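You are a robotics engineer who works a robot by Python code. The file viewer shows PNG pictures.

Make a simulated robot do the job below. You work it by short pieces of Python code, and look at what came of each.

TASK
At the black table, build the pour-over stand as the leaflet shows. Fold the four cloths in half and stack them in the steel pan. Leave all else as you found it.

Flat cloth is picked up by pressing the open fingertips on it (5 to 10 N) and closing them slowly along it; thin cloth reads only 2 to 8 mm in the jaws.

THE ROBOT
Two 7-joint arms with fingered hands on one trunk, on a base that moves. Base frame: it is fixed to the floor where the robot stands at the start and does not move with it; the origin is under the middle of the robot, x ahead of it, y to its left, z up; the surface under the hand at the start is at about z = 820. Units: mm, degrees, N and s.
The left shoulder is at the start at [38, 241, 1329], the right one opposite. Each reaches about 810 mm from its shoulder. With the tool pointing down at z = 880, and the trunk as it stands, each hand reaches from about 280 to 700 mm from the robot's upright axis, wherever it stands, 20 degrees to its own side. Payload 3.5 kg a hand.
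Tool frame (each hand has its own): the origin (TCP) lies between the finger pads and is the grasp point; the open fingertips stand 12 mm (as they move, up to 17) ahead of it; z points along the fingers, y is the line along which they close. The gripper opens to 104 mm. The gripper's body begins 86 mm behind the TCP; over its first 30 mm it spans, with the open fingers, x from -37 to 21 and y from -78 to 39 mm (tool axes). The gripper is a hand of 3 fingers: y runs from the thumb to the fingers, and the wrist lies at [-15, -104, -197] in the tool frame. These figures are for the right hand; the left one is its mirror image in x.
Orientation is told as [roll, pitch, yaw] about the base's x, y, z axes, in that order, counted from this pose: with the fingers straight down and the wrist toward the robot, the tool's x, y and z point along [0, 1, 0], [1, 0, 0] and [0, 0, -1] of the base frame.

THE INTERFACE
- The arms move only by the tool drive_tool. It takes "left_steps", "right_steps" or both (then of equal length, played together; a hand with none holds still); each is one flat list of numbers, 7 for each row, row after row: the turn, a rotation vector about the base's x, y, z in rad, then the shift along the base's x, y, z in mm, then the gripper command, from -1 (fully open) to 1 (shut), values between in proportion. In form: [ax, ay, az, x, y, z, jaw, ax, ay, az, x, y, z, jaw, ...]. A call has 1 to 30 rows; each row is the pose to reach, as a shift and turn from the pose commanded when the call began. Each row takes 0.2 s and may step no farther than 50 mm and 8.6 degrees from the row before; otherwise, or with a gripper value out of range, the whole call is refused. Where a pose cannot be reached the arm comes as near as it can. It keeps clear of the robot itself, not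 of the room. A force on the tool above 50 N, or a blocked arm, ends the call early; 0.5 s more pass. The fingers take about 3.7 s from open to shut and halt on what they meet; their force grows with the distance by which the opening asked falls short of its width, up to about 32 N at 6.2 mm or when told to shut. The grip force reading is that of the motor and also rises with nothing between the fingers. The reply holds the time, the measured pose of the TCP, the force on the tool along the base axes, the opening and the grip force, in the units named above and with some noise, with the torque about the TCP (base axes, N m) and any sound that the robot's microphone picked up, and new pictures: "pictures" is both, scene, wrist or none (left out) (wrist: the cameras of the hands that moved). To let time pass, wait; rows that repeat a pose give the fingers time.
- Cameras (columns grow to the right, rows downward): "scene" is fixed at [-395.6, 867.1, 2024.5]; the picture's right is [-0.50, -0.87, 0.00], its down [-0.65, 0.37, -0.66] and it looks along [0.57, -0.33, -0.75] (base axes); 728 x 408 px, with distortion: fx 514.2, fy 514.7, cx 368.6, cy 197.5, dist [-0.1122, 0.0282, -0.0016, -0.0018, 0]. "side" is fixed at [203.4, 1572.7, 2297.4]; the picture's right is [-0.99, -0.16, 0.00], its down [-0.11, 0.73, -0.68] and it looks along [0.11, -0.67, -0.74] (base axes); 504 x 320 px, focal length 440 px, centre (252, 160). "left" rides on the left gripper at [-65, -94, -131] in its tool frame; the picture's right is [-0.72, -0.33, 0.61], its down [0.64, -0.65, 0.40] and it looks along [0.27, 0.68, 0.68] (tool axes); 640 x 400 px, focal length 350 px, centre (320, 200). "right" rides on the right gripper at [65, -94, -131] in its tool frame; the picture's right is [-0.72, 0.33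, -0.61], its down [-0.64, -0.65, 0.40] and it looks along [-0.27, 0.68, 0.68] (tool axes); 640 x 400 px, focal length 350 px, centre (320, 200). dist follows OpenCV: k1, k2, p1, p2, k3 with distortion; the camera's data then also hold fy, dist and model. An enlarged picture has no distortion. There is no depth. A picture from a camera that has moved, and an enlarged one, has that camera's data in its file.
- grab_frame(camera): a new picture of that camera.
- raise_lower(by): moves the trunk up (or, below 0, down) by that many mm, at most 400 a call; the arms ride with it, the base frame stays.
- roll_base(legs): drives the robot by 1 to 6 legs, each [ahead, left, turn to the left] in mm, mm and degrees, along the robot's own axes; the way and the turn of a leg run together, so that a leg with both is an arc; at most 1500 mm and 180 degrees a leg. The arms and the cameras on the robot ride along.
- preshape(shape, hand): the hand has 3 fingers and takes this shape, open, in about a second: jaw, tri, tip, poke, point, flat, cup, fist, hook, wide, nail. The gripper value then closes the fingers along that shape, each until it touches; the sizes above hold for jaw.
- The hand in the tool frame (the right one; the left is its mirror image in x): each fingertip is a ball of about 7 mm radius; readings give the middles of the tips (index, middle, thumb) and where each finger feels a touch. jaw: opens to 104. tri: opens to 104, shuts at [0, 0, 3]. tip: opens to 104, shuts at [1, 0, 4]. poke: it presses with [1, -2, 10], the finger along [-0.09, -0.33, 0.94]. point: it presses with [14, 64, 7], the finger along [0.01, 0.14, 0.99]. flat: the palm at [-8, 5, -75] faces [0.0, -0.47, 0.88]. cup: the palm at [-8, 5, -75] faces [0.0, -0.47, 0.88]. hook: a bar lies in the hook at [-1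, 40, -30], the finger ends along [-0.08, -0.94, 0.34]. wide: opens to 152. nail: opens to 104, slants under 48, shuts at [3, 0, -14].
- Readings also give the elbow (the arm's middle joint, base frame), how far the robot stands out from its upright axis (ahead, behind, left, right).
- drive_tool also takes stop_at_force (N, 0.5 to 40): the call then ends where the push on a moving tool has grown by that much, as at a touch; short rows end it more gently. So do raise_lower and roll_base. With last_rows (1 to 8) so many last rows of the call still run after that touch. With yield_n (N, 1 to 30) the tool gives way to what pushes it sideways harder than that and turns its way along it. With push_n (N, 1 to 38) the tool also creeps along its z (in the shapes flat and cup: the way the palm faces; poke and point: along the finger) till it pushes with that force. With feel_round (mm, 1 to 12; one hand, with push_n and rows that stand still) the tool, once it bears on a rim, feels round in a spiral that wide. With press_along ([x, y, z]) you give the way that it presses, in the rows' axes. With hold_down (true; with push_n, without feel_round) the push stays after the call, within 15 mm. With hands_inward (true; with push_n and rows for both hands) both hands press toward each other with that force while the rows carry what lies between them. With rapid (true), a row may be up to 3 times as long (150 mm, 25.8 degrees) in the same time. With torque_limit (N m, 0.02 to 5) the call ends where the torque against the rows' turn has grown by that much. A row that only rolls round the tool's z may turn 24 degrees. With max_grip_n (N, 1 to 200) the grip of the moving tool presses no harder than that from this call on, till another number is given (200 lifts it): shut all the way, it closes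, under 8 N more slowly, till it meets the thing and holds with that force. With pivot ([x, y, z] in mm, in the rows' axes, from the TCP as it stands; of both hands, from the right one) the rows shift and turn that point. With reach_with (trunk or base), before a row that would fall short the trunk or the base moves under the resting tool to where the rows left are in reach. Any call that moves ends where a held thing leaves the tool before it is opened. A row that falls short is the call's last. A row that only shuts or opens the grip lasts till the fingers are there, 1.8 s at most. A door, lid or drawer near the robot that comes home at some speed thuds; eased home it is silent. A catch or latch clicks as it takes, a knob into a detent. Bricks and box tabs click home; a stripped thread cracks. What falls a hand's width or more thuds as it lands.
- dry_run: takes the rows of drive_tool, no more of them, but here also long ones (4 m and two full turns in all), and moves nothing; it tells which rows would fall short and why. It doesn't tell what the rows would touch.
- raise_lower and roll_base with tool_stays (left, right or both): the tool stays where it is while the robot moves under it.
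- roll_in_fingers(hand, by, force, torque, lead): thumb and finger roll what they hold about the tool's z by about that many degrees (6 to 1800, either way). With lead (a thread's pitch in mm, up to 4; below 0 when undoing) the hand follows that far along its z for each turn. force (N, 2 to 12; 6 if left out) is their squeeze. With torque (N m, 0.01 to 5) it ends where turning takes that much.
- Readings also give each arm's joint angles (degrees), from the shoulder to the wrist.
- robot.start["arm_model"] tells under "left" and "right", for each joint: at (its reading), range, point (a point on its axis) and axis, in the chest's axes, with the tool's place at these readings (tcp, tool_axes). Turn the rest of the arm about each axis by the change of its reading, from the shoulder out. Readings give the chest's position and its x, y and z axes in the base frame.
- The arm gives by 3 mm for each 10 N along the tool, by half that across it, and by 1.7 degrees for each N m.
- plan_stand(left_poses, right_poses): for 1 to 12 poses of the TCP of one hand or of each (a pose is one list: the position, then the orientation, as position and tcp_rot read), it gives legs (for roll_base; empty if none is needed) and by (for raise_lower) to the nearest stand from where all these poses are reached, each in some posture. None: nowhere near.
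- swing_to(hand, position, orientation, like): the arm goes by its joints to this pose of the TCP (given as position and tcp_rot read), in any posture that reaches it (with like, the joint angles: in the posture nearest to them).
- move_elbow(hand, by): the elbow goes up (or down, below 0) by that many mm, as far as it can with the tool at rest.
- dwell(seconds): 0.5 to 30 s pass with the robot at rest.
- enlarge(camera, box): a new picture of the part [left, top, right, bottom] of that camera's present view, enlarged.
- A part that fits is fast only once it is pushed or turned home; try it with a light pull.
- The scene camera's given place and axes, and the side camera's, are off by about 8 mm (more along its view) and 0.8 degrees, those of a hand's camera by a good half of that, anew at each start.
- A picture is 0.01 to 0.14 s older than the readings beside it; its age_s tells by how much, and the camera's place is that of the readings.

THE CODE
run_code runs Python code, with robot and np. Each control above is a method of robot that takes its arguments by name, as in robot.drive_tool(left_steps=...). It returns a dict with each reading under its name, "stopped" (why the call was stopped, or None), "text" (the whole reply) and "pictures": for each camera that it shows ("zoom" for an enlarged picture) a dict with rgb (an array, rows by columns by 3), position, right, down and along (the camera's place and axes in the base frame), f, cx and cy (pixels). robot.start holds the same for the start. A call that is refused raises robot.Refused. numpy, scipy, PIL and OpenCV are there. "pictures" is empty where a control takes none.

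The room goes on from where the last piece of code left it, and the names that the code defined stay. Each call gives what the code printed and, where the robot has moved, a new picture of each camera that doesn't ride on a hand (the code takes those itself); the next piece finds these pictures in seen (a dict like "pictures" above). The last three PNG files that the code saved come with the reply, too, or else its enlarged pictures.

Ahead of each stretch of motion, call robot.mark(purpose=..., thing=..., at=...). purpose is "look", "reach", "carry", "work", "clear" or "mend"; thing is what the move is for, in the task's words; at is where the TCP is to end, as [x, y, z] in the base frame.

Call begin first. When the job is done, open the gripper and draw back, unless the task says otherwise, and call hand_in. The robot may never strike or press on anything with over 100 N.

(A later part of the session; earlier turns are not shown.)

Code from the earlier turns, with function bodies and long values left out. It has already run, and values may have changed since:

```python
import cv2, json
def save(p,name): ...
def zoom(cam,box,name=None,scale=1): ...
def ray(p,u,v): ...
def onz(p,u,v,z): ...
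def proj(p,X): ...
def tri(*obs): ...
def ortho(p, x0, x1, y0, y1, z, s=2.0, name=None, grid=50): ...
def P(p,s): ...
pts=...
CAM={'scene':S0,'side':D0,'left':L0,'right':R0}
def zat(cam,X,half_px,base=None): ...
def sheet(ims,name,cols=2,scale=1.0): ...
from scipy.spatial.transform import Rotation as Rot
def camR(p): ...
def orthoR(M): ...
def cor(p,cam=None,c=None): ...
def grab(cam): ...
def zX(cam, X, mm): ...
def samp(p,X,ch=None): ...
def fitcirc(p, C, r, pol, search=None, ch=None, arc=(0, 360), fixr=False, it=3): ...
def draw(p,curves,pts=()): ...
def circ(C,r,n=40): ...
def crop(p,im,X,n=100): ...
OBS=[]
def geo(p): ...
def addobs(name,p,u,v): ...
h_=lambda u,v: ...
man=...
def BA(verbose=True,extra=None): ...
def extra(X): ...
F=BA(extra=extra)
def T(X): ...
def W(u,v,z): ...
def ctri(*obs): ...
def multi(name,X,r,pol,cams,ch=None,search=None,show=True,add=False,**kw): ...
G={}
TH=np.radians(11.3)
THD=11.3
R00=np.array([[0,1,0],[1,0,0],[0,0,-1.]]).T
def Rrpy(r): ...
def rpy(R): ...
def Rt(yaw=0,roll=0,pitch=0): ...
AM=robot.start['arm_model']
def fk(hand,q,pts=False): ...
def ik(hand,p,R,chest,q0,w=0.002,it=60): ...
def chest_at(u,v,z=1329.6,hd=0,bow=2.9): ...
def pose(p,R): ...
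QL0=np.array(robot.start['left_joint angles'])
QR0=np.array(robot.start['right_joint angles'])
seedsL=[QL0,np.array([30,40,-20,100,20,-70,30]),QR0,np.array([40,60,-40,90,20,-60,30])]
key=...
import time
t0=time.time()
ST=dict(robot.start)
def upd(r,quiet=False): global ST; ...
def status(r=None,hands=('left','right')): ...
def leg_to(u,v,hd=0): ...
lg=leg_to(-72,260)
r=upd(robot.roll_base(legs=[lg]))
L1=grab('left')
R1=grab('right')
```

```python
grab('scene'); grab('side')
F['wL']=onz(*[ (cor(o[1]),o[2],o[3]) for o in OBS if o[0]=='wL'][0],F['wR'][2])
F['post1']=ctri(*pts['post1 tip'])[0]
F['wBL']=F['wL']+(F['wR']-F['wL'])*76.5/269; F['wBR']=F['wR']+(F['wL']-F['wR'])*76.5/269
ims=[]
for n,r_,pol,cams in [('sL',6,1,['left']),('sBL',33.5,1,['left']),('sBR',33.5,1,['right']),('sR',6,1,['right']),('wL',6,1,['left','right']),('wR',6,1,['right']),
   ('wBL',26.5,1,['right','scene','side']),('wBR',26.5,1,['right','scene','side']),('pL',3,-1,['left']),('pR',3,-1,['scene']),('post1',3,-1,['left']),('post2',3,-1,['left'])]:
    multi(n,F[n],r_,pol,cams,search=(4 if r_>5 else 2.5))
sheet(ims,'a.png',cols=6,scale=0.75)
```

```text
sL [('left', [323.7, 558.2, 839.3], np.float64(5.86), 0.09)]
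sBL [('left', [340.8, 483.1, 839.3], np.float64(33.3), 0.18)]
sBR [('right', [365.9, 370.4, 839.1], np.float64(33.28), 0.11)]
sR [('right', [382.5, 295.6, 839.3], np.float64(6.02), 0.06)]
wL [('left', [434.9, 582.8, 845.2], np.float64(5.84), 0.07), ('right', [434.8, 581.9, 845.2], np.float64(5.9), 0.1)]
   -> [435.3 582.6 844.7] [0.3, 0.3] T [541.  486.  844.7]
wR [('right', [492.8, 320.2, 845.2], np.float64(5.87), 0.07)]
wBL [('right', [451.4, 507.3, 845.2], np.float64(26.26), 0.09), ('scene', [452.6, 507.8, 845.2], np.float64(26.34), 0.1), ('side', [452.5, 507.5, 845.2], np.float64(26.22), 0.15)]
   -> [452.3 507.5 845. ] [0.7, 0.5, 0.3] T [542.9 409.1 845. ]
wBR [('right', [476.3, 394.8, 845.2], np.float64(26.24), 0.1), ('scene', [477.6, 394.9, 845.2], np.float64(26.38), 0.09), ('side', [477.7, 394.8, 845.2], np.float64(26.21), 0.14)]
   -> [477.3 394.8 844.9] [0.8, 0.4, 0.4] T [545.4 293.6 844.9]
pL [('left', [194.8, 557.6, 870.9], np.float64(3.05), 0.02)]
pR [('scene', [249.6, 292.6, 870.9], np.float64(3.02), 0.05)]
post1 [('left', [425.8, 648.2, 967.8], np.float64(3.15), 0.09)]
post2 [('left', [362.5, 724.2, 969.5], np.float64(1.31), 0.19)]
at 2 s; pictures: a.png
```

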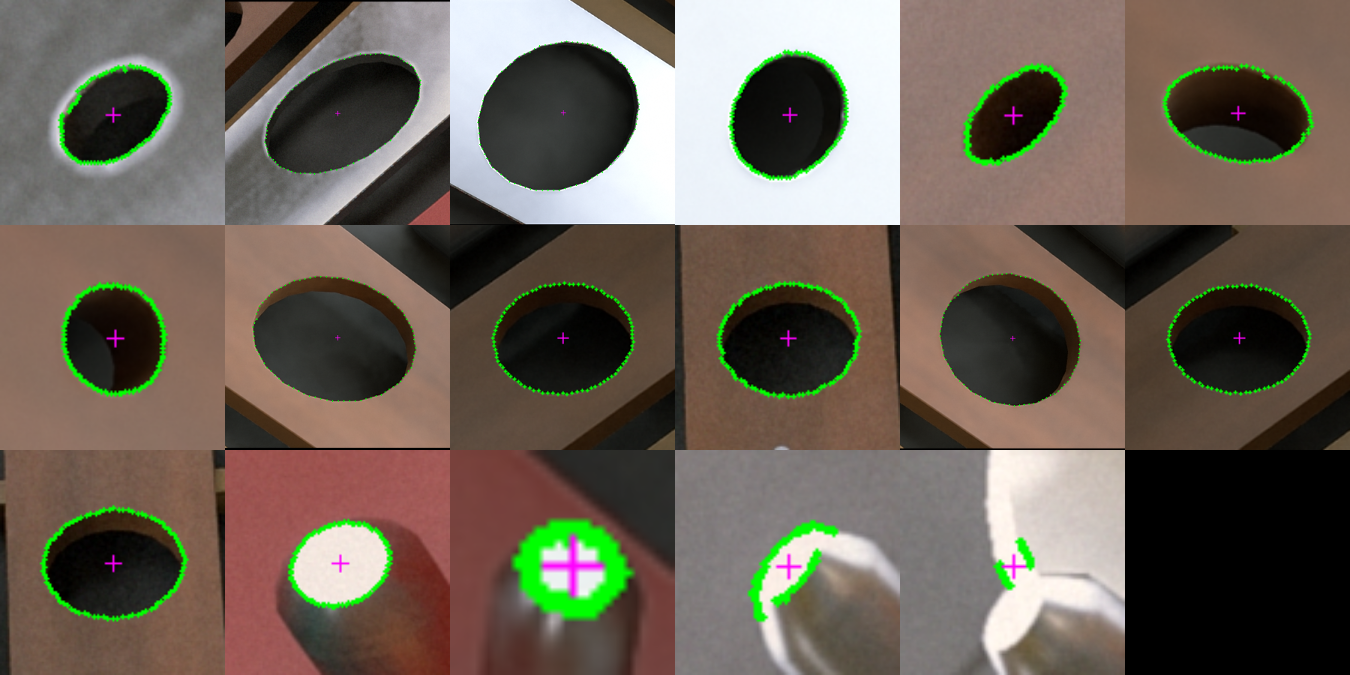

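```python
ims=[]
import io,contextlib
with contextlib.redirect_stdout(io.StringIO()):
  for n,r_,pol,cams in [('sL',6,1,['left']),('sBL',33.5,1,['left']),('sBR',33.5,1,['right']),('sR',6,1,['right']),('wL',6,1,['left','right']),('wR',6,1,['right']),
   ('wBL',26.5,1,['right','scene','side']),('wBR',26.5,1,['right','scene','side']),('pL',3,-1,['left']),('pR',3,-1,['scene'])]:
    multi(n,F[n],r_,pol,cams,search=(4 if r_>5 else 2.5),add=True)
def extra(X):
    o=[]
    for grp,s in [(['sL','sR','sBL','sBR','steel c far L','steel c near L','steel c far R','steel c near R'],0.3),(['wL','wR','wBL','wBR','wood c far R','wood c near R','wood c near L'],0.3),(['pL','pR'],0.1),(['post1','post2'],0.2),([n for n in man],0.8)]:
        z=np.array([X[n][2] for n in grp if n in X])
        if len(z): o+=list((z-z.mean())/s)
    o.append((np.mean([X[n][2] for n in man])-822)/4)
    return o
F.update(BA(extra=extra))
def tool(h,r=None):
    r=r or ST; return np.array(r[h+'_position'],float),Rrpy(r[h+'_tcp_rot'])
def tips(h,r=None):
    r=r or ST; p,R=tool(h,r); return p+np.array(r[h+'_fingertips'])@R.T
def ball(q,X,r=7):
    d=X-q['position']; d/=np.linalg.norm(d); a_=np.cross(d,[0.1,0.2,1]); a_/=np.linalg.norm(a_); b_=np.cross(d,a_)
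    t=np.linspace(0,2*np.pi,36,endpoint=False); return X+r*(np.cos(t)[:,None]*a_+np.sin(t)[:,None]*b_)
ims=[]
for cam,h,i in [('left','left',0),('right','right',0),('side','left',0),('side','left',2),('side','right',0),('side','right',2),('scene','right',0),('scene','right',2)]:
    tp=tips(h); X=tp[2] if i==2 else tp[:2].mean(0); q=zX(cam,X,25); d=(X-q['position'])@q['along']; n=int(25*q['f']/d)
    im=crop(q,q['rgb'].astype(np.uint8),X,n); im=cv2.resize(im,(360,360),interpolation=cv2.INTER_CUBIC); im=(255*(im/255.)**0.6).astype(np.uint8)
    c0=np.floor(proj(q,X))-n
    for t_ in tp:
        for uv in (proj(q,ball(q,t_))-c0+0.5)*360/(2*n)-0.5: cv2.circle(im,(int(uv[0]),int(uv[1])),1,(0,255,0),-1)
    ims.append(im)
sheet(ims,'a.png',cols=4)
```

```text
scene [0.06, -0.51, 0.19] [2.8 0.2 0.4]
side [0.18, -0.08, 0.14] [-2.3  3.2 -2.6]
left [-0.55, -0.31, 0.19] [2.1 0.1 2.6]
right [0.03, 0.03, -0.38] [ 2.7 -0.6 -5.8]
sL [323.8 558.4 838.2] sd [2.9 2.4 2.4] [0.1 0.1 0. ]
sR [383.3 295.4 838.2] sd [2.8 2.3 2.4] [0. 0. 0. 0.]
sBL [340.8 483.4 838.3] sd [2.9 2.4 2.4] [0.1 0.1 0.1]
sBR [366.3 370.4 838.1] sd [2.8 2.3 2.4] [0.1 0.1 0.1 0.1]
wL [434.9 583.5 844.2] sd [3.1 2.6 2.4] [0. 0. 0.]
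wR [494.1 320.5 844.2] sd [3.  2.4 2.4] [0.  0.2 0.1 0.1]
pL [194.8 557.1 870.1] sd [2.7 2.3 2.5] [0.2 0.2 0.1]
pR [248.8 292.9 870.1] sd [2.6 2.1 2.5] [0.2 0.1 0.2]
post2 [361.1 725.8 967.9] sd [2.9 2.6 2.4] [0.  0.1]
G_farL [749.5 247.2 820. ] sd [3.8 2.9 2.5] [0.1 0.2]
G_farR [791.5   2.6 820.9] sd [3.8 2.9 2.6] [0.5 0.4]
G_nearR [543.1 -37.8 819.6] sd [3.  2.6 2.6] [1.1 0.2 1.2]
G_nearL [501.5 208.  820.3] sd [3.  2.5 2.5] [0.1 0. ]
R_farL [471.  195.2 820.1] sd [3.  2.5 2.5] [0.5 0.2]
R_farR [521.  -48.7 820.5] sd [3.  2.5 2.5] [0.5 0.6 0.7]
Y_farL [798.  -18.  820.2] sd [3.8 2.9 2.6] [0.2 0.1]
Y_nearL [552.8 -66.1 820.6] sd [3.1 2.6 2.5] [0.5 0.2 0.4]
Y_nearR [ 602.7 -310.   820.4] sd [3.2 3.1 2.6] [0.1 0.2 0. ]
Y_farR [ 849.9 -264.3  820.1] sd [3.8 3.4 2.6] [0.3 1. ]
B_farL [530.6 -77.4 820.3] sd [3.  2.6 2.5] [0.4 0.7 0.3]
B_farR [ 572.4 -322.3  820.3] sd [3.2 3.  2.6] [0.1 0.3]
steel c far L [363.  587.3 838.2] sd [3.1 2.6 2.4] [0.4 0.8]
steel c near L [276.1 567.8 838.2] sd [2.9 2.5 2.4] [0.  0.1]
steel c far R [431.3 286.  838.2] sd [3.  2.4 2.4] [0.1 0.4 0.1]
steel c near R [344.3 267.1 838.2] sd [2.8 2.3 2.4] [1.  1.1 0.6]
wood c far R [537.  309.9 844.2] sd [3.2 2.6 2.4] [0.8 0.9 0.8]
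wood c near R [459.4 292.9 844.1] sd [3.  2.5 2.4] [0.7 1.2 1.6]
wood c near L [392.5 593.3 844.2] sd [3.1 2.6 2.4] [0.3 0.7]
base c far L [243.4 590.7 835.7] sd [3.1 2.6 3.3] [0. 0.]
base c near L [137.3 568.1 835.3] sd [2.9 2.5 3.5] [0.2 0.4]
wBL [451.8 508.5 844.2] sd [3.  2.5 2.4] [0. 0. 0.]
wBR [477.2 395.5 844.1] sd [3.  2.4 2.4] [0.1 0.1 0. ]
at 2 s; pictures: a.png
```

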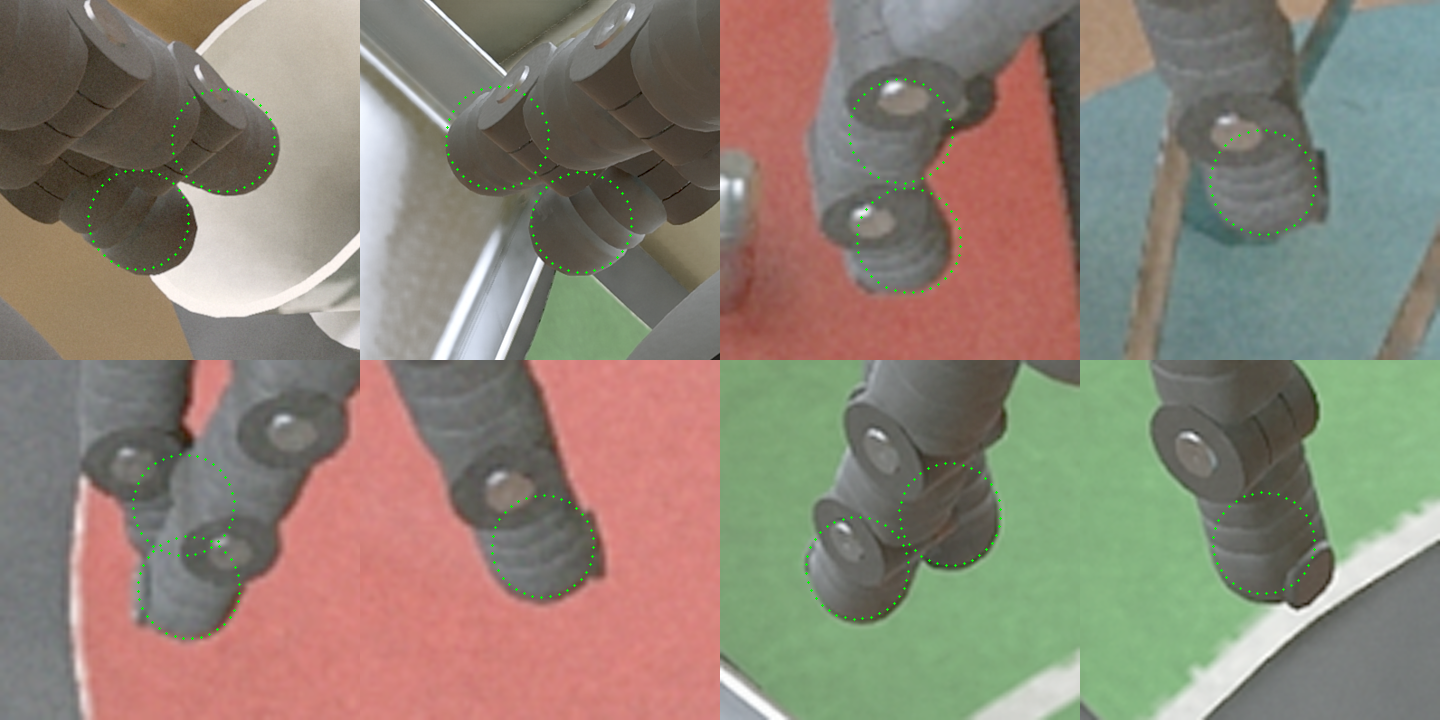

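```python
q1=zX('right',W(492,250,828),35); q2=zX('scene',W(488,455,828),35); q3=zX('left',W(488,455,828),35); q4=zX('right',W(492,455,828),35)
def gam(q,g=0.6): return (255*(np.asarray(q['rgb'] if isinstance(q,dict) else q)/255.)**g).astype(np.uint8)
sheet([gam(q) for q in (q1,q2,q3,q4)],'a.png')
```

```text
at 2 s; pictures: a.png
```

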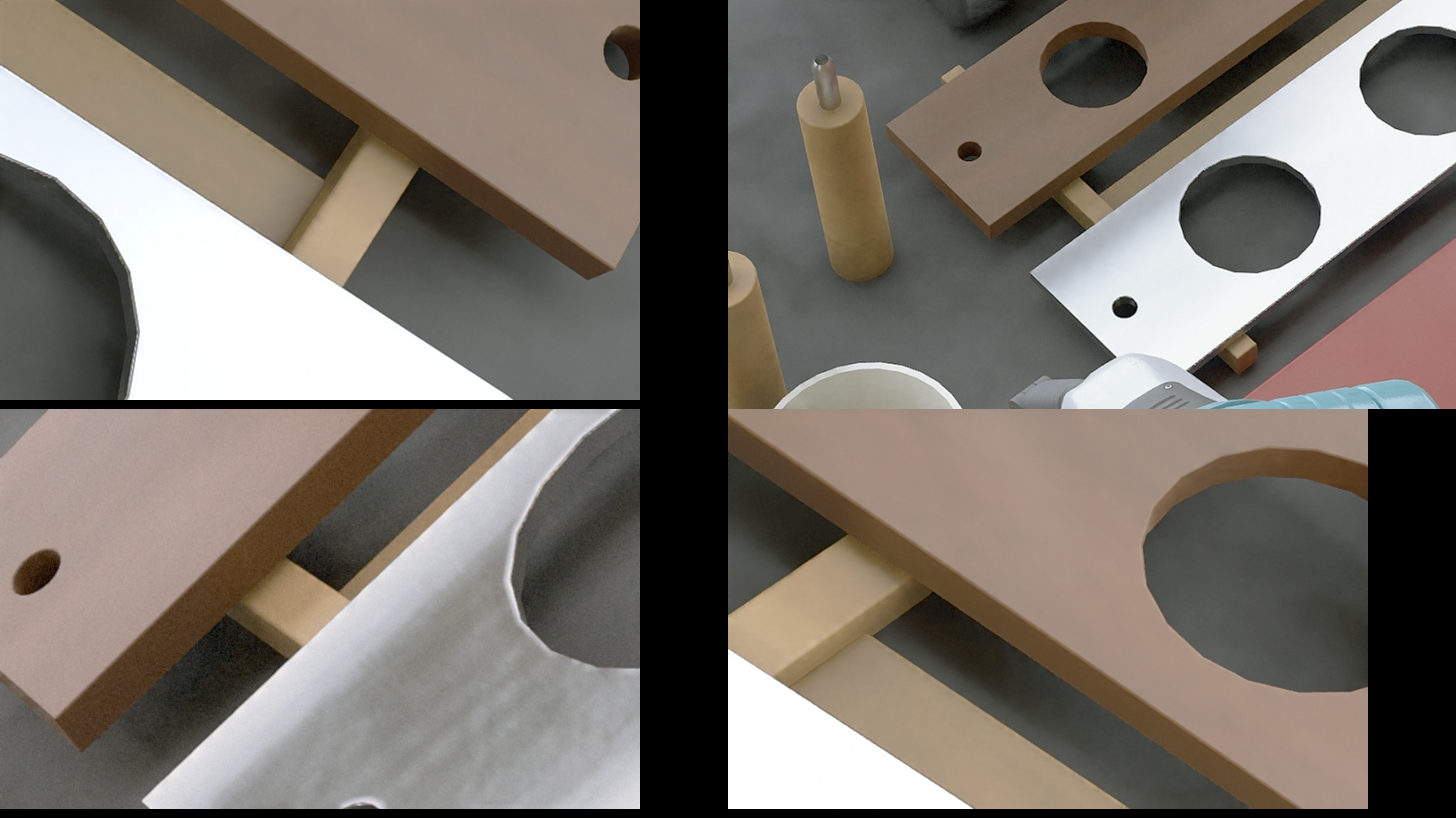

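```python
CMD={}; GAP={'left':104.,'right':104.}; GMAX={'left':104.,'right':104.}
def sync(*hs):
    for h in hs or ('left','right'): CMD[h]=tool(h)
sync()
def gval(h,gap): return float(np.clip(1-2*gap/GMAX[h],-1,1))
def dense(h,wps,blend):
    p0,R0=CMD[h]; K=[np.r_[0,0,0,0,0,0,gval(h,GAP[h])]]
    for w in wps:
        w=list(w)+[None]*(3-len(w)); k=K[-1].copy()
        if w[0] is not None: k[3:6]=np.asarray(w[0],float)-p0
        if w[1] is not None: k[:3]=Rot.from_matrix(w[1]@R0.T).as_rotvec()
        if w[2] is not None: k[6]=gval(h,w[2])
        K.append(k)
    K=np.array(K); out=[K[0]]
    L=lambda a,b:max(np.linalg.norm(a[3:6]-b[3:6]),np.degrees(np.linalg.norm(a[:3]-b[:3]))*5.5,1e-6)
    for i in range(1,len(K)-1):
        fa=min(blend/L(K[i-1],K[i]),0.5); fb=min(blend/L(K[i+1],K[i]),0.5)
        A=K[i]+(K[i-1]-K[i])*fa; B=K[i]+(K[i+1]-K[i])*fb
        for t in np.linspace(0,1,9): out.append((1-t)**2*A+2*t*(1-t)*K[i]+t*t*B)
    out.append(K[-1]); D=np.array(out)
    s=np.r_[0,np.cumsum([L(D[i],D[i+1]) for i in range(len(D)-1)])]
    return D,s
def prof(n,ease=True):
    v=np.ones(n)
    if ease and n>=3:
        v[0]=0.5; v[-1]=0.35
        if n>=6: v[1]=0.85; v[-2]=0.7
    return np.cumsum(v)/v.sum(),v.sum()
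def rows_for(left=None,right=None,speed=38,blend=30,n=None,ease=True,hold=0):
    ds={h:dense(h,w,blend) for h,w in (('left',left),('right',right)) if w is not None}
    Lm=max(s[-1] for D,s in ds.values())
    if n is None:
        n=1
        while prof(n,ease)[1]*speed<Lm-1e-6: n+=1
    t=np.r_[prof(n,ease)[0],np.ones(hold)]
    return {h:np.stack([np.interp(t*s[-1],s,D[:,j]) for j in range(7)],1) for h,(D,s) in ds.items()}
def dry(**k):
    rw=rows_for(**k); r=robot.dry_run(**{h+'_steps':v.ravel().tolist() for h,v in rw.items()}); print('dry:',len(list(rw.values())[0]),'rows;',r['text'][:900]); return r
def play(rw,quiet=False,**kw):
    r=robot.drive_tool(**{h+'_steps':np.asarray(v,float).ravel().tolist() for h,v in rw.items()},**kw); upd(r,True)
    for h,v in rw.items():
        v=np.asarray(v,float); p0,R0=CMD[h]; CMD[h]=(p0+v[-1,3:6],Rot.from_rotvec(v[-1,:3]).as_matrix()@R0); GAP[h]=(1-v[-1,6])*GMAX[h]/2
        if r['stopped'] or 'push_n' in kw or 'yield_n' in kw: sync(h)
        else:
            dp=tool(h)[0]-CMD[h][0]
            if np.linalg.norm(dp)>2.5 and not quiet: print('  lag',h,T(dp))
    if not quiet: status(r,tuple(rw))
    return r
def go(left=None,right=None,speed=38,blend=30,n=None,ease=True,hold=0,quiet=False,**kw):
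    return play(rows_for(left,right,speed,blend,n,ease,hold),quiet,**kw)
def mark(purpose,thing,at): robot.mark(purpose=purpose,thing=thing,at=[float(x) for x in at])
def yaw_of(A,B): d=T(A)-T(B); return float(np.degrees(np.arctan2(-d[0],d[1])))
SC=(F['sL']+F['sR'])/2; SY=yaw_of(F['sL'],F['sR']); print(T(SC),SY)
k=dict(left=[(W(380,420,1005),Rt(SY),97),(SC+[0,0,62],Rt(SY),97)],right=[(W(330,-60,1080),Rt(),104)],blend=80)
dry(**k)
dry(left=[(SC+[0,0,62],Rt(SY),97),(SC,None,None)])
```

```text
[430.3 349.3 838.2] 1.4353442094478648
dry: 11 rows; every row is in reach
left fingertips at the last pose, as now bent (base frame): [[412.0, 434.0, 897.0], [409.0, 450.0, 896.0], [296.0, 414.0, 898.0]]
right fingertips at the last pose, as now bent (base frame): [[391.0, 23.0, 1077.0], [396.0, 6.0, 1076.0], [278.0, -6.0, 1078.0]]
dry: 12 rows; every row is in reach
left fingertips at the last pose, as now bent (base frame): [[412.0, 434.0, 835.0], [409.0, 450.0, 834.0], [296.0, 414.0, 836.0]]
at 2 s; pictures: scene, side
```

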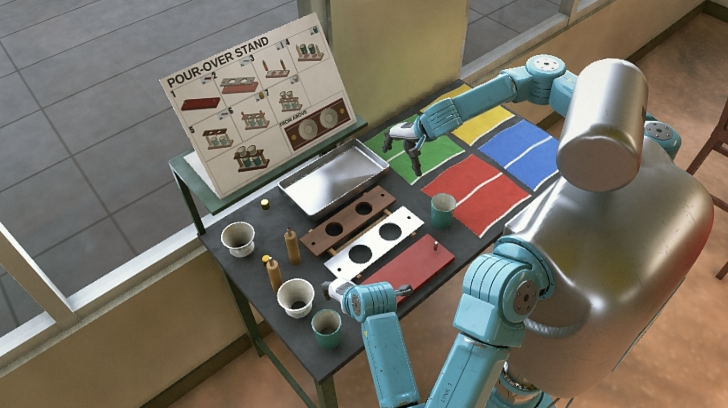

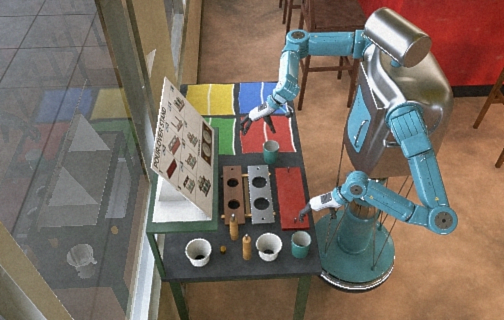

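```python
mark('reach','steel plate',SC)
r=go(left=[(W(405,385,975),Rt(SY),97),(SC+[0,0,70],Rt(SY),97),(SC+[0,0,30],Rt(SY),97)],right=[(W(330,-60,1080),Rt(),104)],blend=70,speed=40)
print(ST['left_fingertips'])
grab('left');grab('right')
ims=[]
for n,r_,pol,cams in [('sR',6,1,['left']),('wR',6,1,['left']),('wBR',26.5,1,['left'])]:
    print(F[n]); multi(n,F[n],r_,pol,cams,search=3)
q=cor(CAM['left'])
sheet([draw(q,[ball(q,t) for t in tips('left')]),CAM['right']['rgb']],'a.png'); sheet(ims,'b.png',cols=4)
```

```text
t=5.1 stopped: None base [-125.5, 239.5, 11.1] chest [-104.7, 241.6, 1329.7]
  left T [430.7 349.1 868. ] rpy [0.  0.1 1.5] F [ 0.  -0.3  0.6] gap 93.6 gf 0.0 elb [ 109.6  538.1 1065. ] q [ 28.  11. -44.  85.  -1. -69.  47.]
  right T [ 330.4  -60.  1079.7] rpy [0.  0.2 0. ] F [-0.   0.4 -0.3] gap 103.7 gf 0.1 elb [  37.5 -276.7 1318. ] q [ 86.  81. -95. 134.  49. -62.  63.]
  ! left joints allow a turn about the tool's z of: [110.0, -70.0] | right joints allow a turn about the tool's z of: [110.0, -220.0]
[[-5.9, 55.6, 3.9], [11.7, 55.9, 4.1], [-0.5, -55.8, 1.9]]
[383.3 295.4 838.2]
sR [('left', [383.7, 295.8, 838.2], np.float64(6.05), 0.08)]
[494.1 320.5 844.2]
wR [('left', [494.8, 321.0, 844.2], np.float64(5.91), 0.07)]
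[477.2 395.5 844.1]
wBR [('left', [477.6, 396.0, 844.1], np.float64(26.36), 0.12)]
at 5 s; pictures: scene, side, a.png, b.png
```

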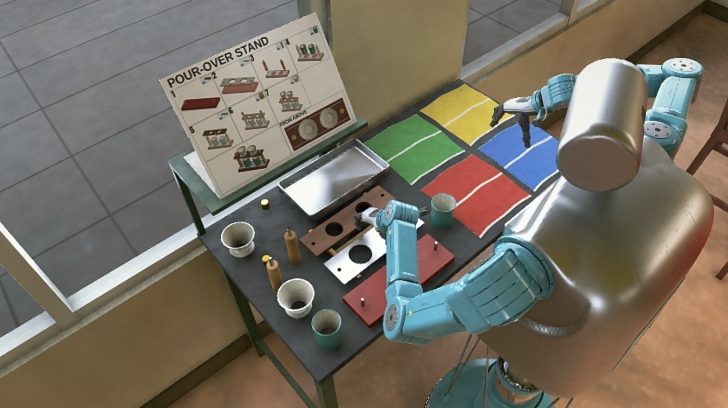

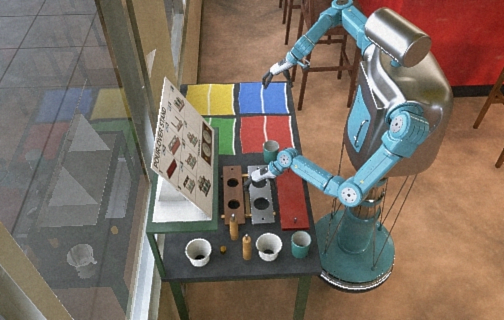

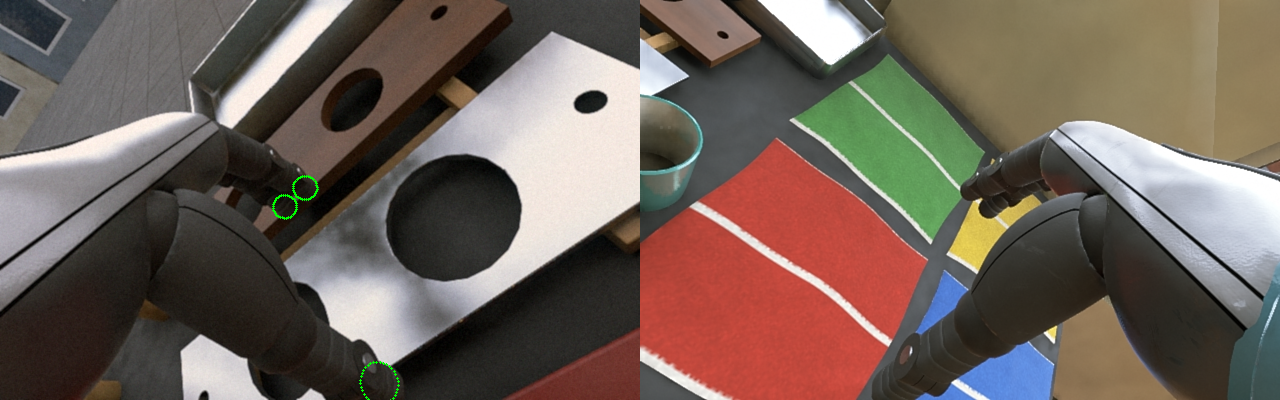

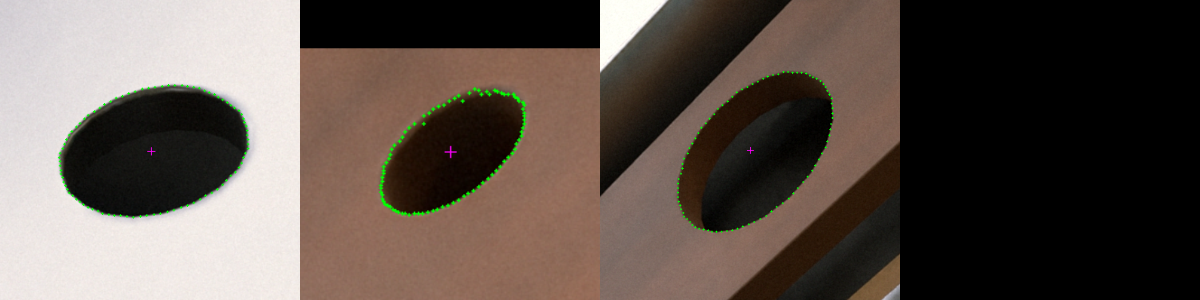

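```python
with contextlib.redirect_stdout(io.StringIO()):
    for n,r_,pol,cams in [('sR',6,1,['left']),('sBR',33.5,1,['left']),('wR',6,1,['left']),('wBR',26.5,1,['left'])]: multi(n,F[n],r_,pol,cams,search=3,add=True)
F.update(BA(verbose=False,extra=extra)); print({n:T(F[n]) for n in ['sL','sR','pL','pR']})
SC=(F['sL']+F['sR'])/2; SY=yaw_of(F['sL'],F['sR'])
Rg=Rt(SY,0,-1.0)
r=go(left=[(SC+[0,0,-0.3],Rg,97)],speed=12,stop_at_force=8)
if not r['stopped']:
    r=go(left=[(None,None,0)],n=1,hold=2,max_grip_n=200)
    print(r['text'])
grab('left'); q=cor(CAM['left']); sheet([draw(q,[ball(q,t) for t in tips('left')]),zX('side',SC,70)],'a.png')
```

```text
{'sL': array([426.9, 484.7, 838.3]), 'sR': array([433.7, 215.2, 838.3]), 'pL': array([300.1, 508.7, 870.2]), 'pR': array([301.3, 239. , 870.2])}
t=6.7 stopped: None base [-125.5, 239.5, 11.1] chest [-104.9, 241.5, 1329.7]
  left T [430.3 349.8 838.2] rpy [-0.3 -0.9  1.5] F [ 0.5 -0.5  0.5] gap 93.6 gf 0.0 elb [ 102.5  533.3 1061. ] q [ 26.  11. -44.  80.  -4. -62.  49.]
  ! left joints allow a turn about the tool's z of: [100.0, -60.0]
t=8.1 stopped: None base [-125.5, 239.5, 11.1] chest [-104.9, 241.5, 1329.7]
  left T [430.2 349.9 838.3] rpy [-0.3 -0.9  1.5] F [-0.2 -0.7  0.4] gap 86.0 gf 32.0 elb [ 101.5  533.5 1061. ] q [ 26.  11. -44.  80.  -4. -62.  49.]
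  ! left_touch: [[-6.0, 46.0, 1.8], [10.9, 45.7, 4.1], [-0.6, -43.5, 0.4]] | left joints allow a turn about the tool's z of: [100.0, -60.0]
clock: 8.1
left_position: [353.3, 427.4, 838.3]
left_tcp_rot: [-0.3, -0.9, 12.8]
left_contact_force: [-0.1, -0.7, 0.4]
left_mean force: [0.56, -0.63, 0.41]
left_ft_torque: [0.05, 0.09, 0.04]
left_finger_gap: 86.0
left_finger_force: 32.0
left_shape: jaw
left_fingertips: [[-5.9, 49.5, 3.6], [11.6, 50.0, 3.3], [-0.9, -49.1, 3.2]]
left_touch: [[-6.0, 46.0, 1.8], [10.9, 45.7, 4.1], [-0.6, -43.5, 0.4]]
left_joint angles: [26.2, 10.6, -44.5, 79.5, -3.8, -62.3, 48.7]
left_elbow: [-5.0, 543.0, 1061.0]
right_position: [335.4, 6.0, 1079.9]
right_tcp_rot: [0.0, 0.2, 11.2]
right_contact_force: [-0.1, 0.6, -0.3]
right_mean force: [-0.11, 0.62, -0.42]
right_ft_torque: [-0.06, -0.02, -0.02]
right_finger_gap: 103.7
right_finger_force: 0.1
right_shape: jaw
right_fingertips: [[6.4, 58.1, 2.7], [-11.2, 58.4, 3.8], [0.4, -59.4, 1.8]]
right_joint angles: [86.3, 81.4, -94.8, 133.6, 48.8, -62.5, 63.1]
right_elbow: [91.0, -264.0, 1318.0]
left joints allow a turn about the tool's z of: [100.0, -60.0]
trunk travel left (down, up): [-424.0, 330.0]
robot x, y, heading: [-125.5, 239.5, 11.1]
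stands out: [580.0, 240.0, 350.0, 600.0]
chest position: [-104.9, 241.5, 1329.7]
chest axes: [[0.9794, 0.1955, -0.0499], [-0.1957, 0.9807, 0.0], [0.049, 0.0098, 0.9988]]
at 8 s; pictures: scene, side, a.png
```

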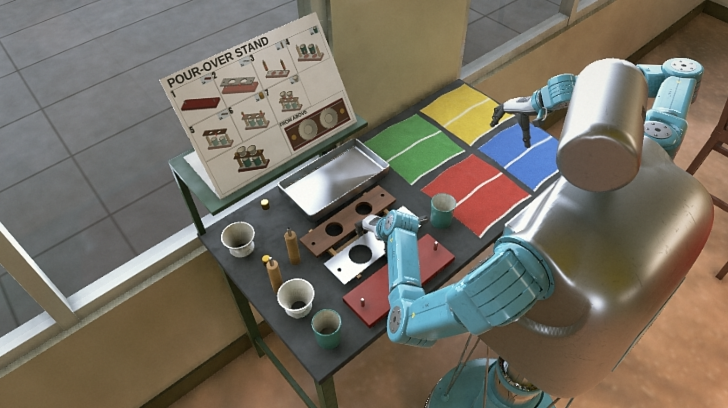

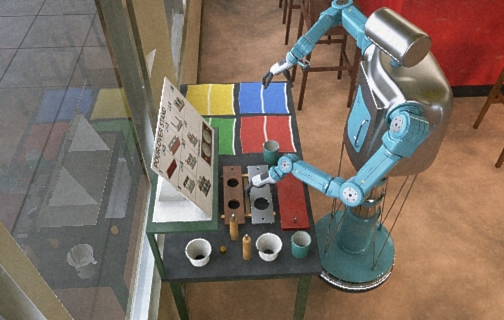

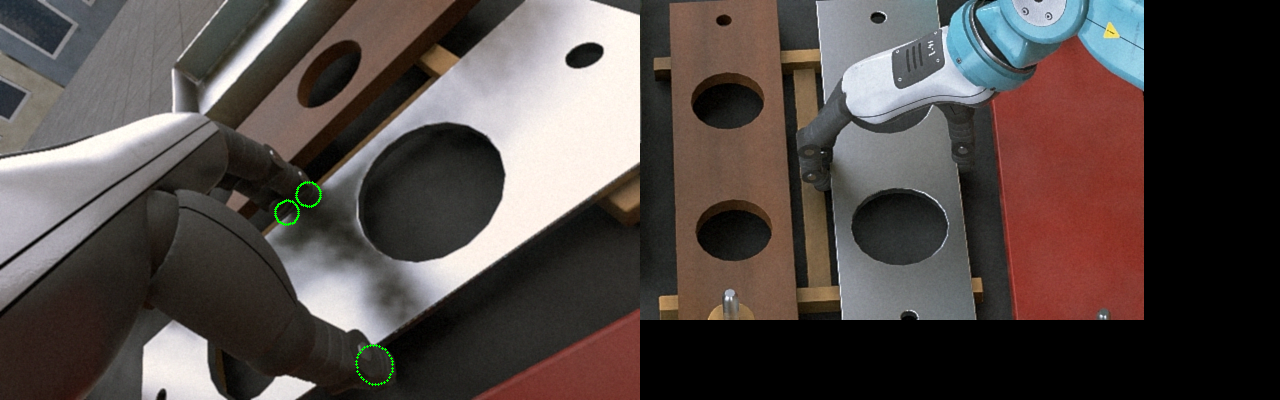

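```python
PC=(F['pL']+F['pR'])/2; PY=yaw_of(F['pL'],F['pR']); print(T(PC),PY)
p0,R0_=tool('left'); HT={n:R0_.T@(F[n]-p0) for n in ['sL','sR','sBL','sBR']}
mark('carry','steel plate',[PC[0],PC[1],842])
r=go(left=[(SC+[0,0,58],None,None),([PC[0],PC[1],896],Rt(PY,0,-1.0),None),([PC[0],PC[1],886],None,None)],speed=24,blend=25)
grab('left');grab('right')
p1,R1_=tool('left'); ims=[]; M={}
for n,r_,cams in [('sR',6,['left','side','scene']),('sL',6,['left','side','scene']),('sBR',33.5,['left']),('sBL',33.5,['side'])]:
    X=p1+R1_@HT[n]; print('pred',n,X,T(X)); M[n]=multi(n,X,r_,1,cams,search=4)
sheet(ims,'b.png',cols=4); save(CAM['left'],'a.png')
```

```text
[300.7 373.8 870.2] 0.2597274129953051
t=10.5 stopped: None base [-125.5, 239.5, 11.1] chest [-104.7, 241.6, 1329.7]
  left T [300.5 373.7 886.2] rpy [ 0.  -0.9  0.5] F [ 0.1 -0.6 -2.4] gap 86.4 gf 32.0 elb [  15.   600.7 1048. ] q [  9.  24. -46. 117.  -9. -79.  52.]
  ! left_touch: [[-5.5, 45.6, 2.2], [11.6, 46.2, 4.1], [-0.1, -43.3, 0.9]] | left joints allow a turn about the tool's z of: [250.0, -60.0]
pred sR [249.1 293.4 885.5] [301.7 238.9 885.5]
sR [('left', [250.2, 293.3, 885.5], np.float64(6.11), 0.09), ('side', [249.2, 292.2, 885.5], np.float64(5.64), 0.14), ('scene', [250.3, 291.9, 885.5], np.float64(5.02), 0.19)]
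   -> [249.2 293.3 887. ] [0.5, 0.2, 0.7] T [301.8 238.8 887. ]
pred sL [194.1 557.4 886.9] [299.6 508.6 886.9]
sL [('left', [193.1, 553.3, 886.9], np.float64(5.88), 0.03), ('side', [194.0, 558.6, 886.9], np.float64(5.65), 0.15), ('scene', [193.3, 558.0, 886.9], np.float64(6.06), 0.1)]
   -> [194.2 557.3 884.8] [0.2, 0.2, 0.3] T [299.6 508.4 884.8]
pred sBR [233.4 368.7 885.8] [301.1 315.8 885.8]
sBR [('left', [233.7, 369.0, 885.8], np.float64(33.39), 0.17)]
pred sBL [209.8 482.1 886.6] [300.2 431.7 886.6]
sBL [('side', [209.8, 482.8, 886.6], np.float64(33.15), 0.18)]
at 11 s; pictures: scene, side, b.png, a.png
```

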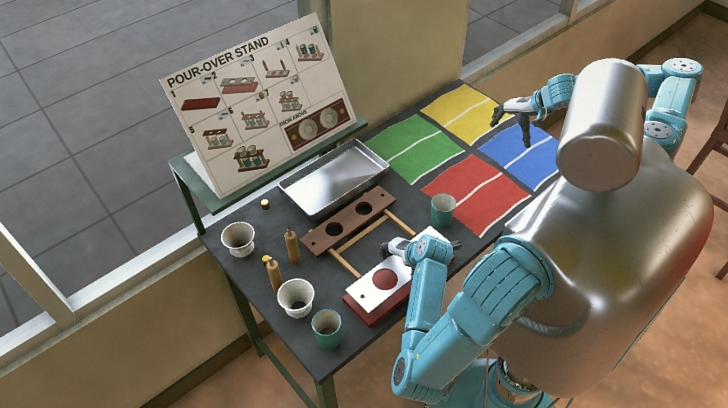

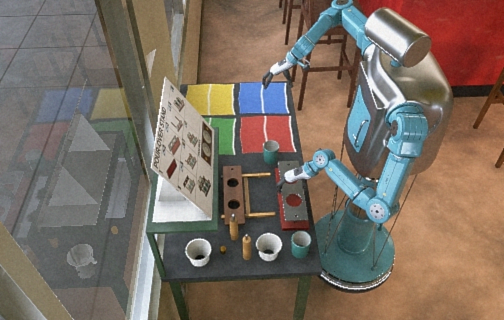

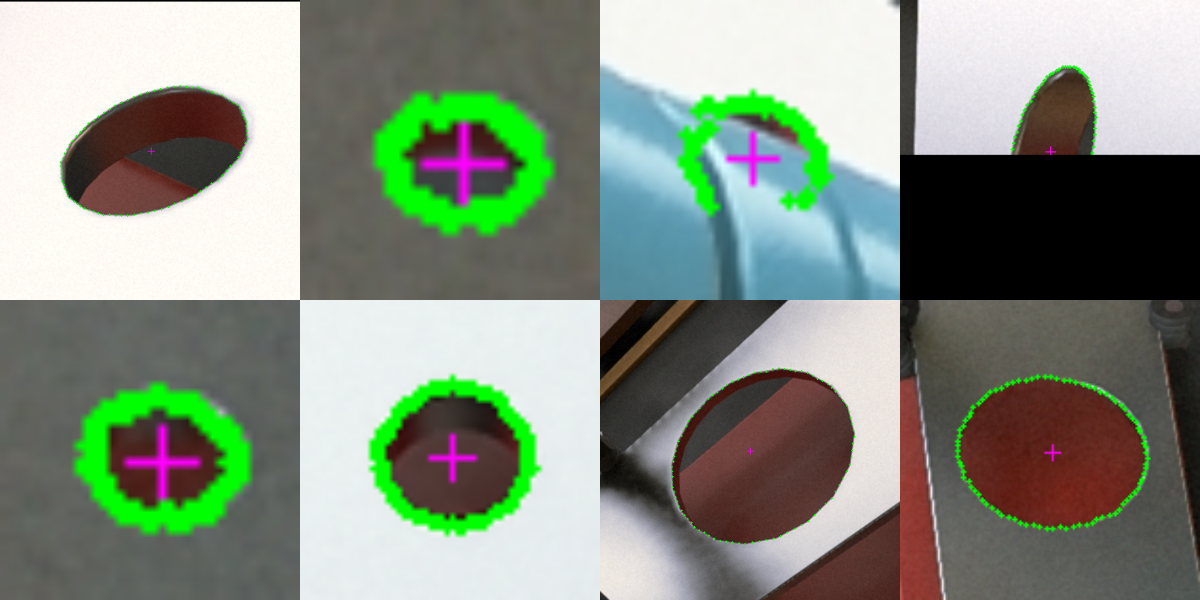

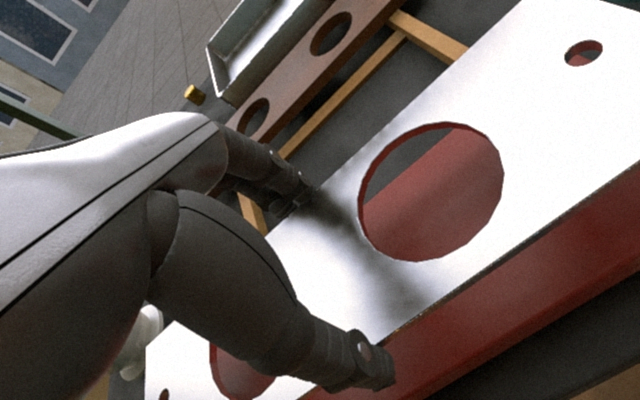

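```python
p,R=CMD['left']
r=go(left=[([p[0],p[1]+0.2,878],Rt(PY-0.2,0.3,-1.0),None),([p[0],p[1]+0.2,846.5],None,None)],speed=8,blend=3,stop_at_force=7)
grab('left')
sheet([CAM['left'],zX('scene',F['pL']-[0,0,20],30),zX('side',F['pR']-[0,0,20],30)],'a.png')
```

```text
t=12.9 stopped: stopped in row 7 (left hand): the force on the tool changed by as much as was asked; the commanded pose now lies on the row's line, as far along as the tool got base [-125.5, 239.5, 11.1] chest [-105.0, 241.6, 1329.7]
  left T [301.2 373.8 851.5] rpy [ 0.4 -1.   0.1] F [-0.1 -0.3 -1.1] gap 86.4 gf 32.4 elb [   8.1  597.  1046. ] q [  8.  23. -47. 110. -11. -72.  54.]
  ! left_touch: [[-5.8, 45.9, 2.0], [11.1, 46.8, 3.9], [0.5, -44.1, 1.0]] | left joints allow a turn about the tool's z of: [250.0, -50.0] | stopped in row 7 (left hand): the force on the tool changed by as much as was asked; the commanded pose now lies on the row's line, as far along as the tool got
at 13 s; pictures: scene, side, a.png
```

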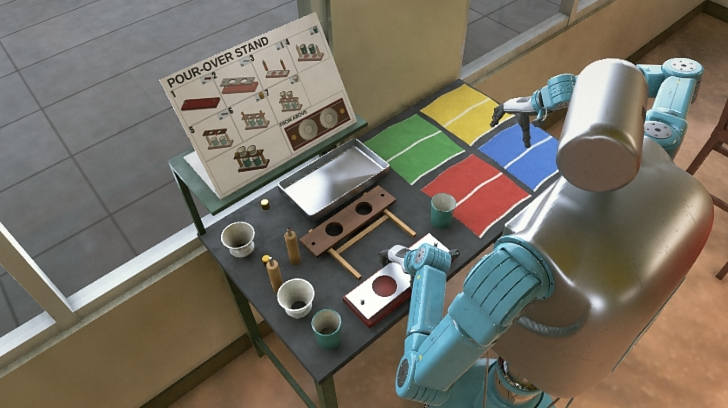

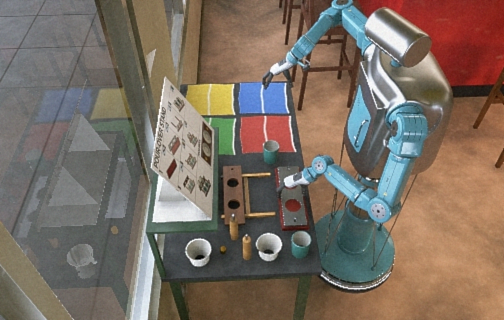

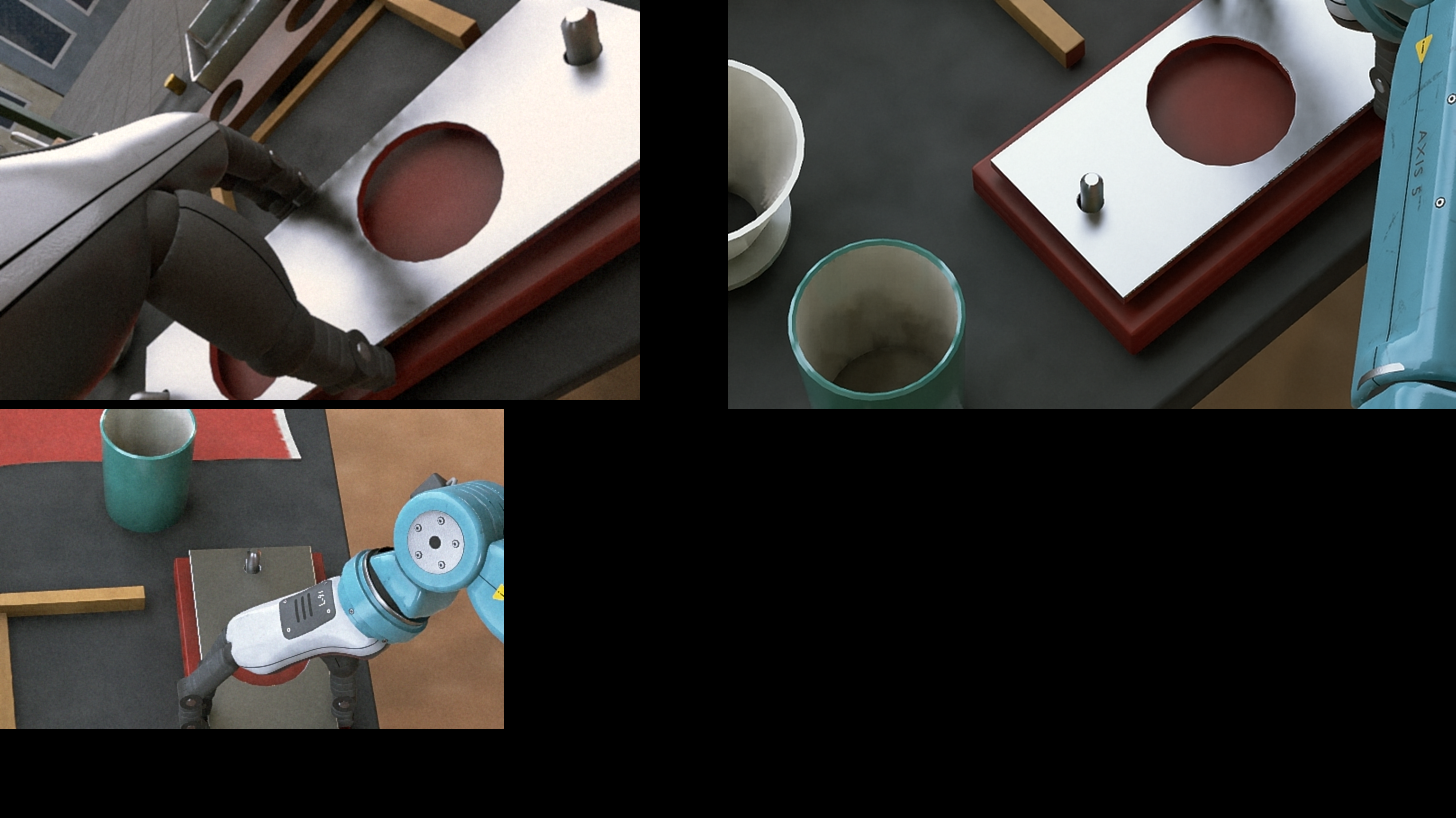

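```python
r=go(left=[([PC[0]-0.3,PC[1]+0.1,846.8],None,None)],n=2,stop_at_force=12)
mark('clear','steel plate',[PC[0],PC[1],900])
r=go(left=[(None,None,100)],n=1,hold=1)
grab('left')
sheet([CAM['left'],zX('scene',F['pL']-[0,0,20],30)],'a.png')
ims=[]
for n in ['pL','pR']: print(F[n])
multi('pR',F['pR'],3,-1,['left']); multi('pL',F['pL'],3,-1,['scene'])
sheet(ims,'b.png')
```

```text
lag left [ 0.8 -0.2  4.5]
t=13.6 stopped: None base [-125.5, 239.6, 11.1] chest [-105.2, 241.5, 1329.9]
  left T [301.2 373.7 851.3] rpy [ 0.3 -1.   0.1] F [0.8 0.8 9. ] gap 86.0 gf 32.0 elb [   8.1  597.  1046. ] q [  8.  23. -47. 110. -11. -72.  54.]
  ! left_touch: [[-5.0, 46.6, 1.7], [10.8, 46.5, 5.5], [-0.4, -45.8, 2.9]] | left joints allow a turn about the tool's z of: [240.0, -50.0]
  lag left [ 0.6 -0.2  4.7]
t=16.2 stopped: None base [-125.5, 239.5, 11.1] chest [-104.9, 241.6, 1329.7]
  left T [301.  373.8 851.5] rpy [ 0.4 -1.   0.1] F [-0.1 -0.7  0.4] gap 95.0 gf 0.1 elb [   8.1  597.  1046. ] q [  8.  23. -47. 110. -11. -72.  54.]
  ! left joints allow a turn about the tool's z of: [250.0, -50.0]
[194.6 557.6 870.2]
[248.6 293.4 870.2]
pR [('left', [248.8, 293.7, 870.2], np.float64(3.02), 0.02)]
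pL [('scene', [194.6, 557.6, 870.2], np.float64(2.96), 0.05)]
at 16 s; pictures: scene, side, a.png, b.png
```

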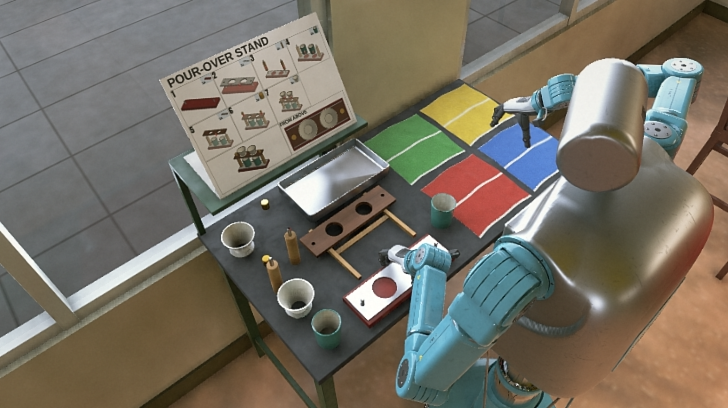

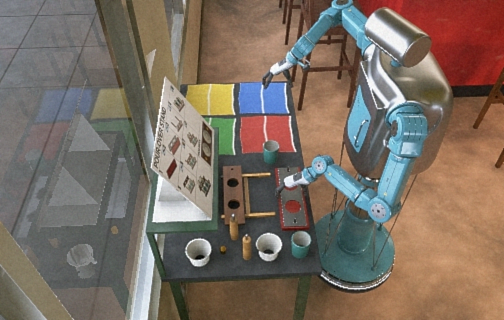

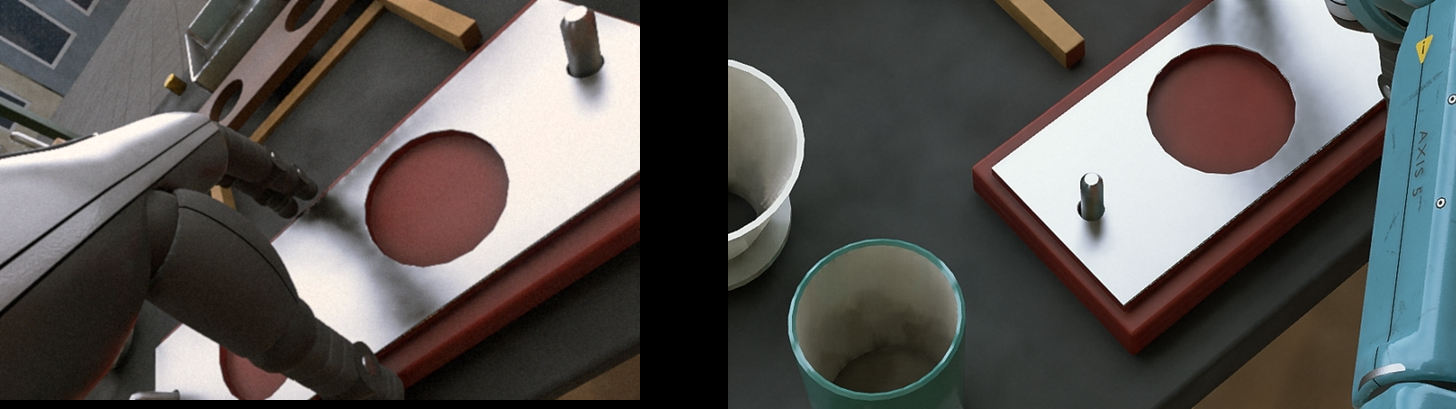

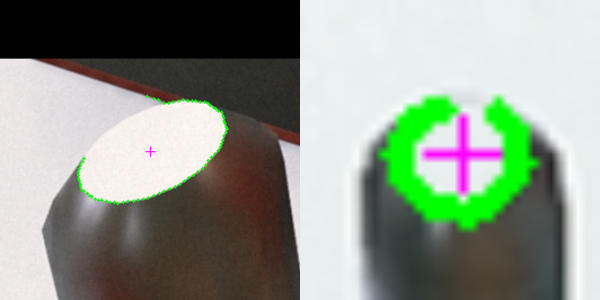

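```python
ims=[]
pd=(F['pL']-F['pR'])/np.linalg.norm(F['pL']-F['pR'])
X=PC-58*pd; X[2]=842; F['hR']=multi('hR',X,33.4,1,['left','side'],search=5)
X=PC+58*pd; X[2]=842; F['hL']=multi('hL',X,33.4,1,['scene','side'],search=5)
sheet(ims,'b.png',cols=4)
q=zX('scene',W(260,520,835),22); q2=zX('scene',tips('left')[2],20); q3=zX('left',tips('left')[2],15); q4=zX('side',tips('left')[2],20)
def vline(X,z0,z1): return [np.array([X[0],X[1],z]) for z in np.arange(z0,z1+.1,2)]
sheet([draw(dict(q,rgb=gam(q)),[vline(F['base c near L'],820,836)]),draw(dict(q2,rgb=gam(q2)),[ball(q2,tips('left')[2])]),draw(dict(q3,rgb=gam(q3)),[ball(q3,tips('left')[2])]),draw(dict(q4,rgb=gam(q4)),[ball(q4,tips('left')[2])])],'a.png')
print(ST['left_fingertips'])
```

```text
hR [('left', [234.8, 369.7, 842.0], np.float64(33.82), 0.15), ('side', [233.2, 367.7, 842.0], np.float64(32.52), 0.27)]
   -> [233.3 369.3 844. ] [0.1, 0.1] T [301.1 316.5 844. ]
hL [('scene', [211.7, 481.9, 842.0], np.float64(33.5), 0.15), ('side', [210.5, 480.7, 842.0], np.float64(33.14), 0.15)]
   -> [210.5 482.7 844.5] [0.0, 0.0] T [300.9 432.1 844.5]
[[-5.7, 56.5, 3.1], [11.3, 56.5, 4.1], [0.4, -57.9, 1.7]]
at 16 s; pictures: b.png, a.png
```

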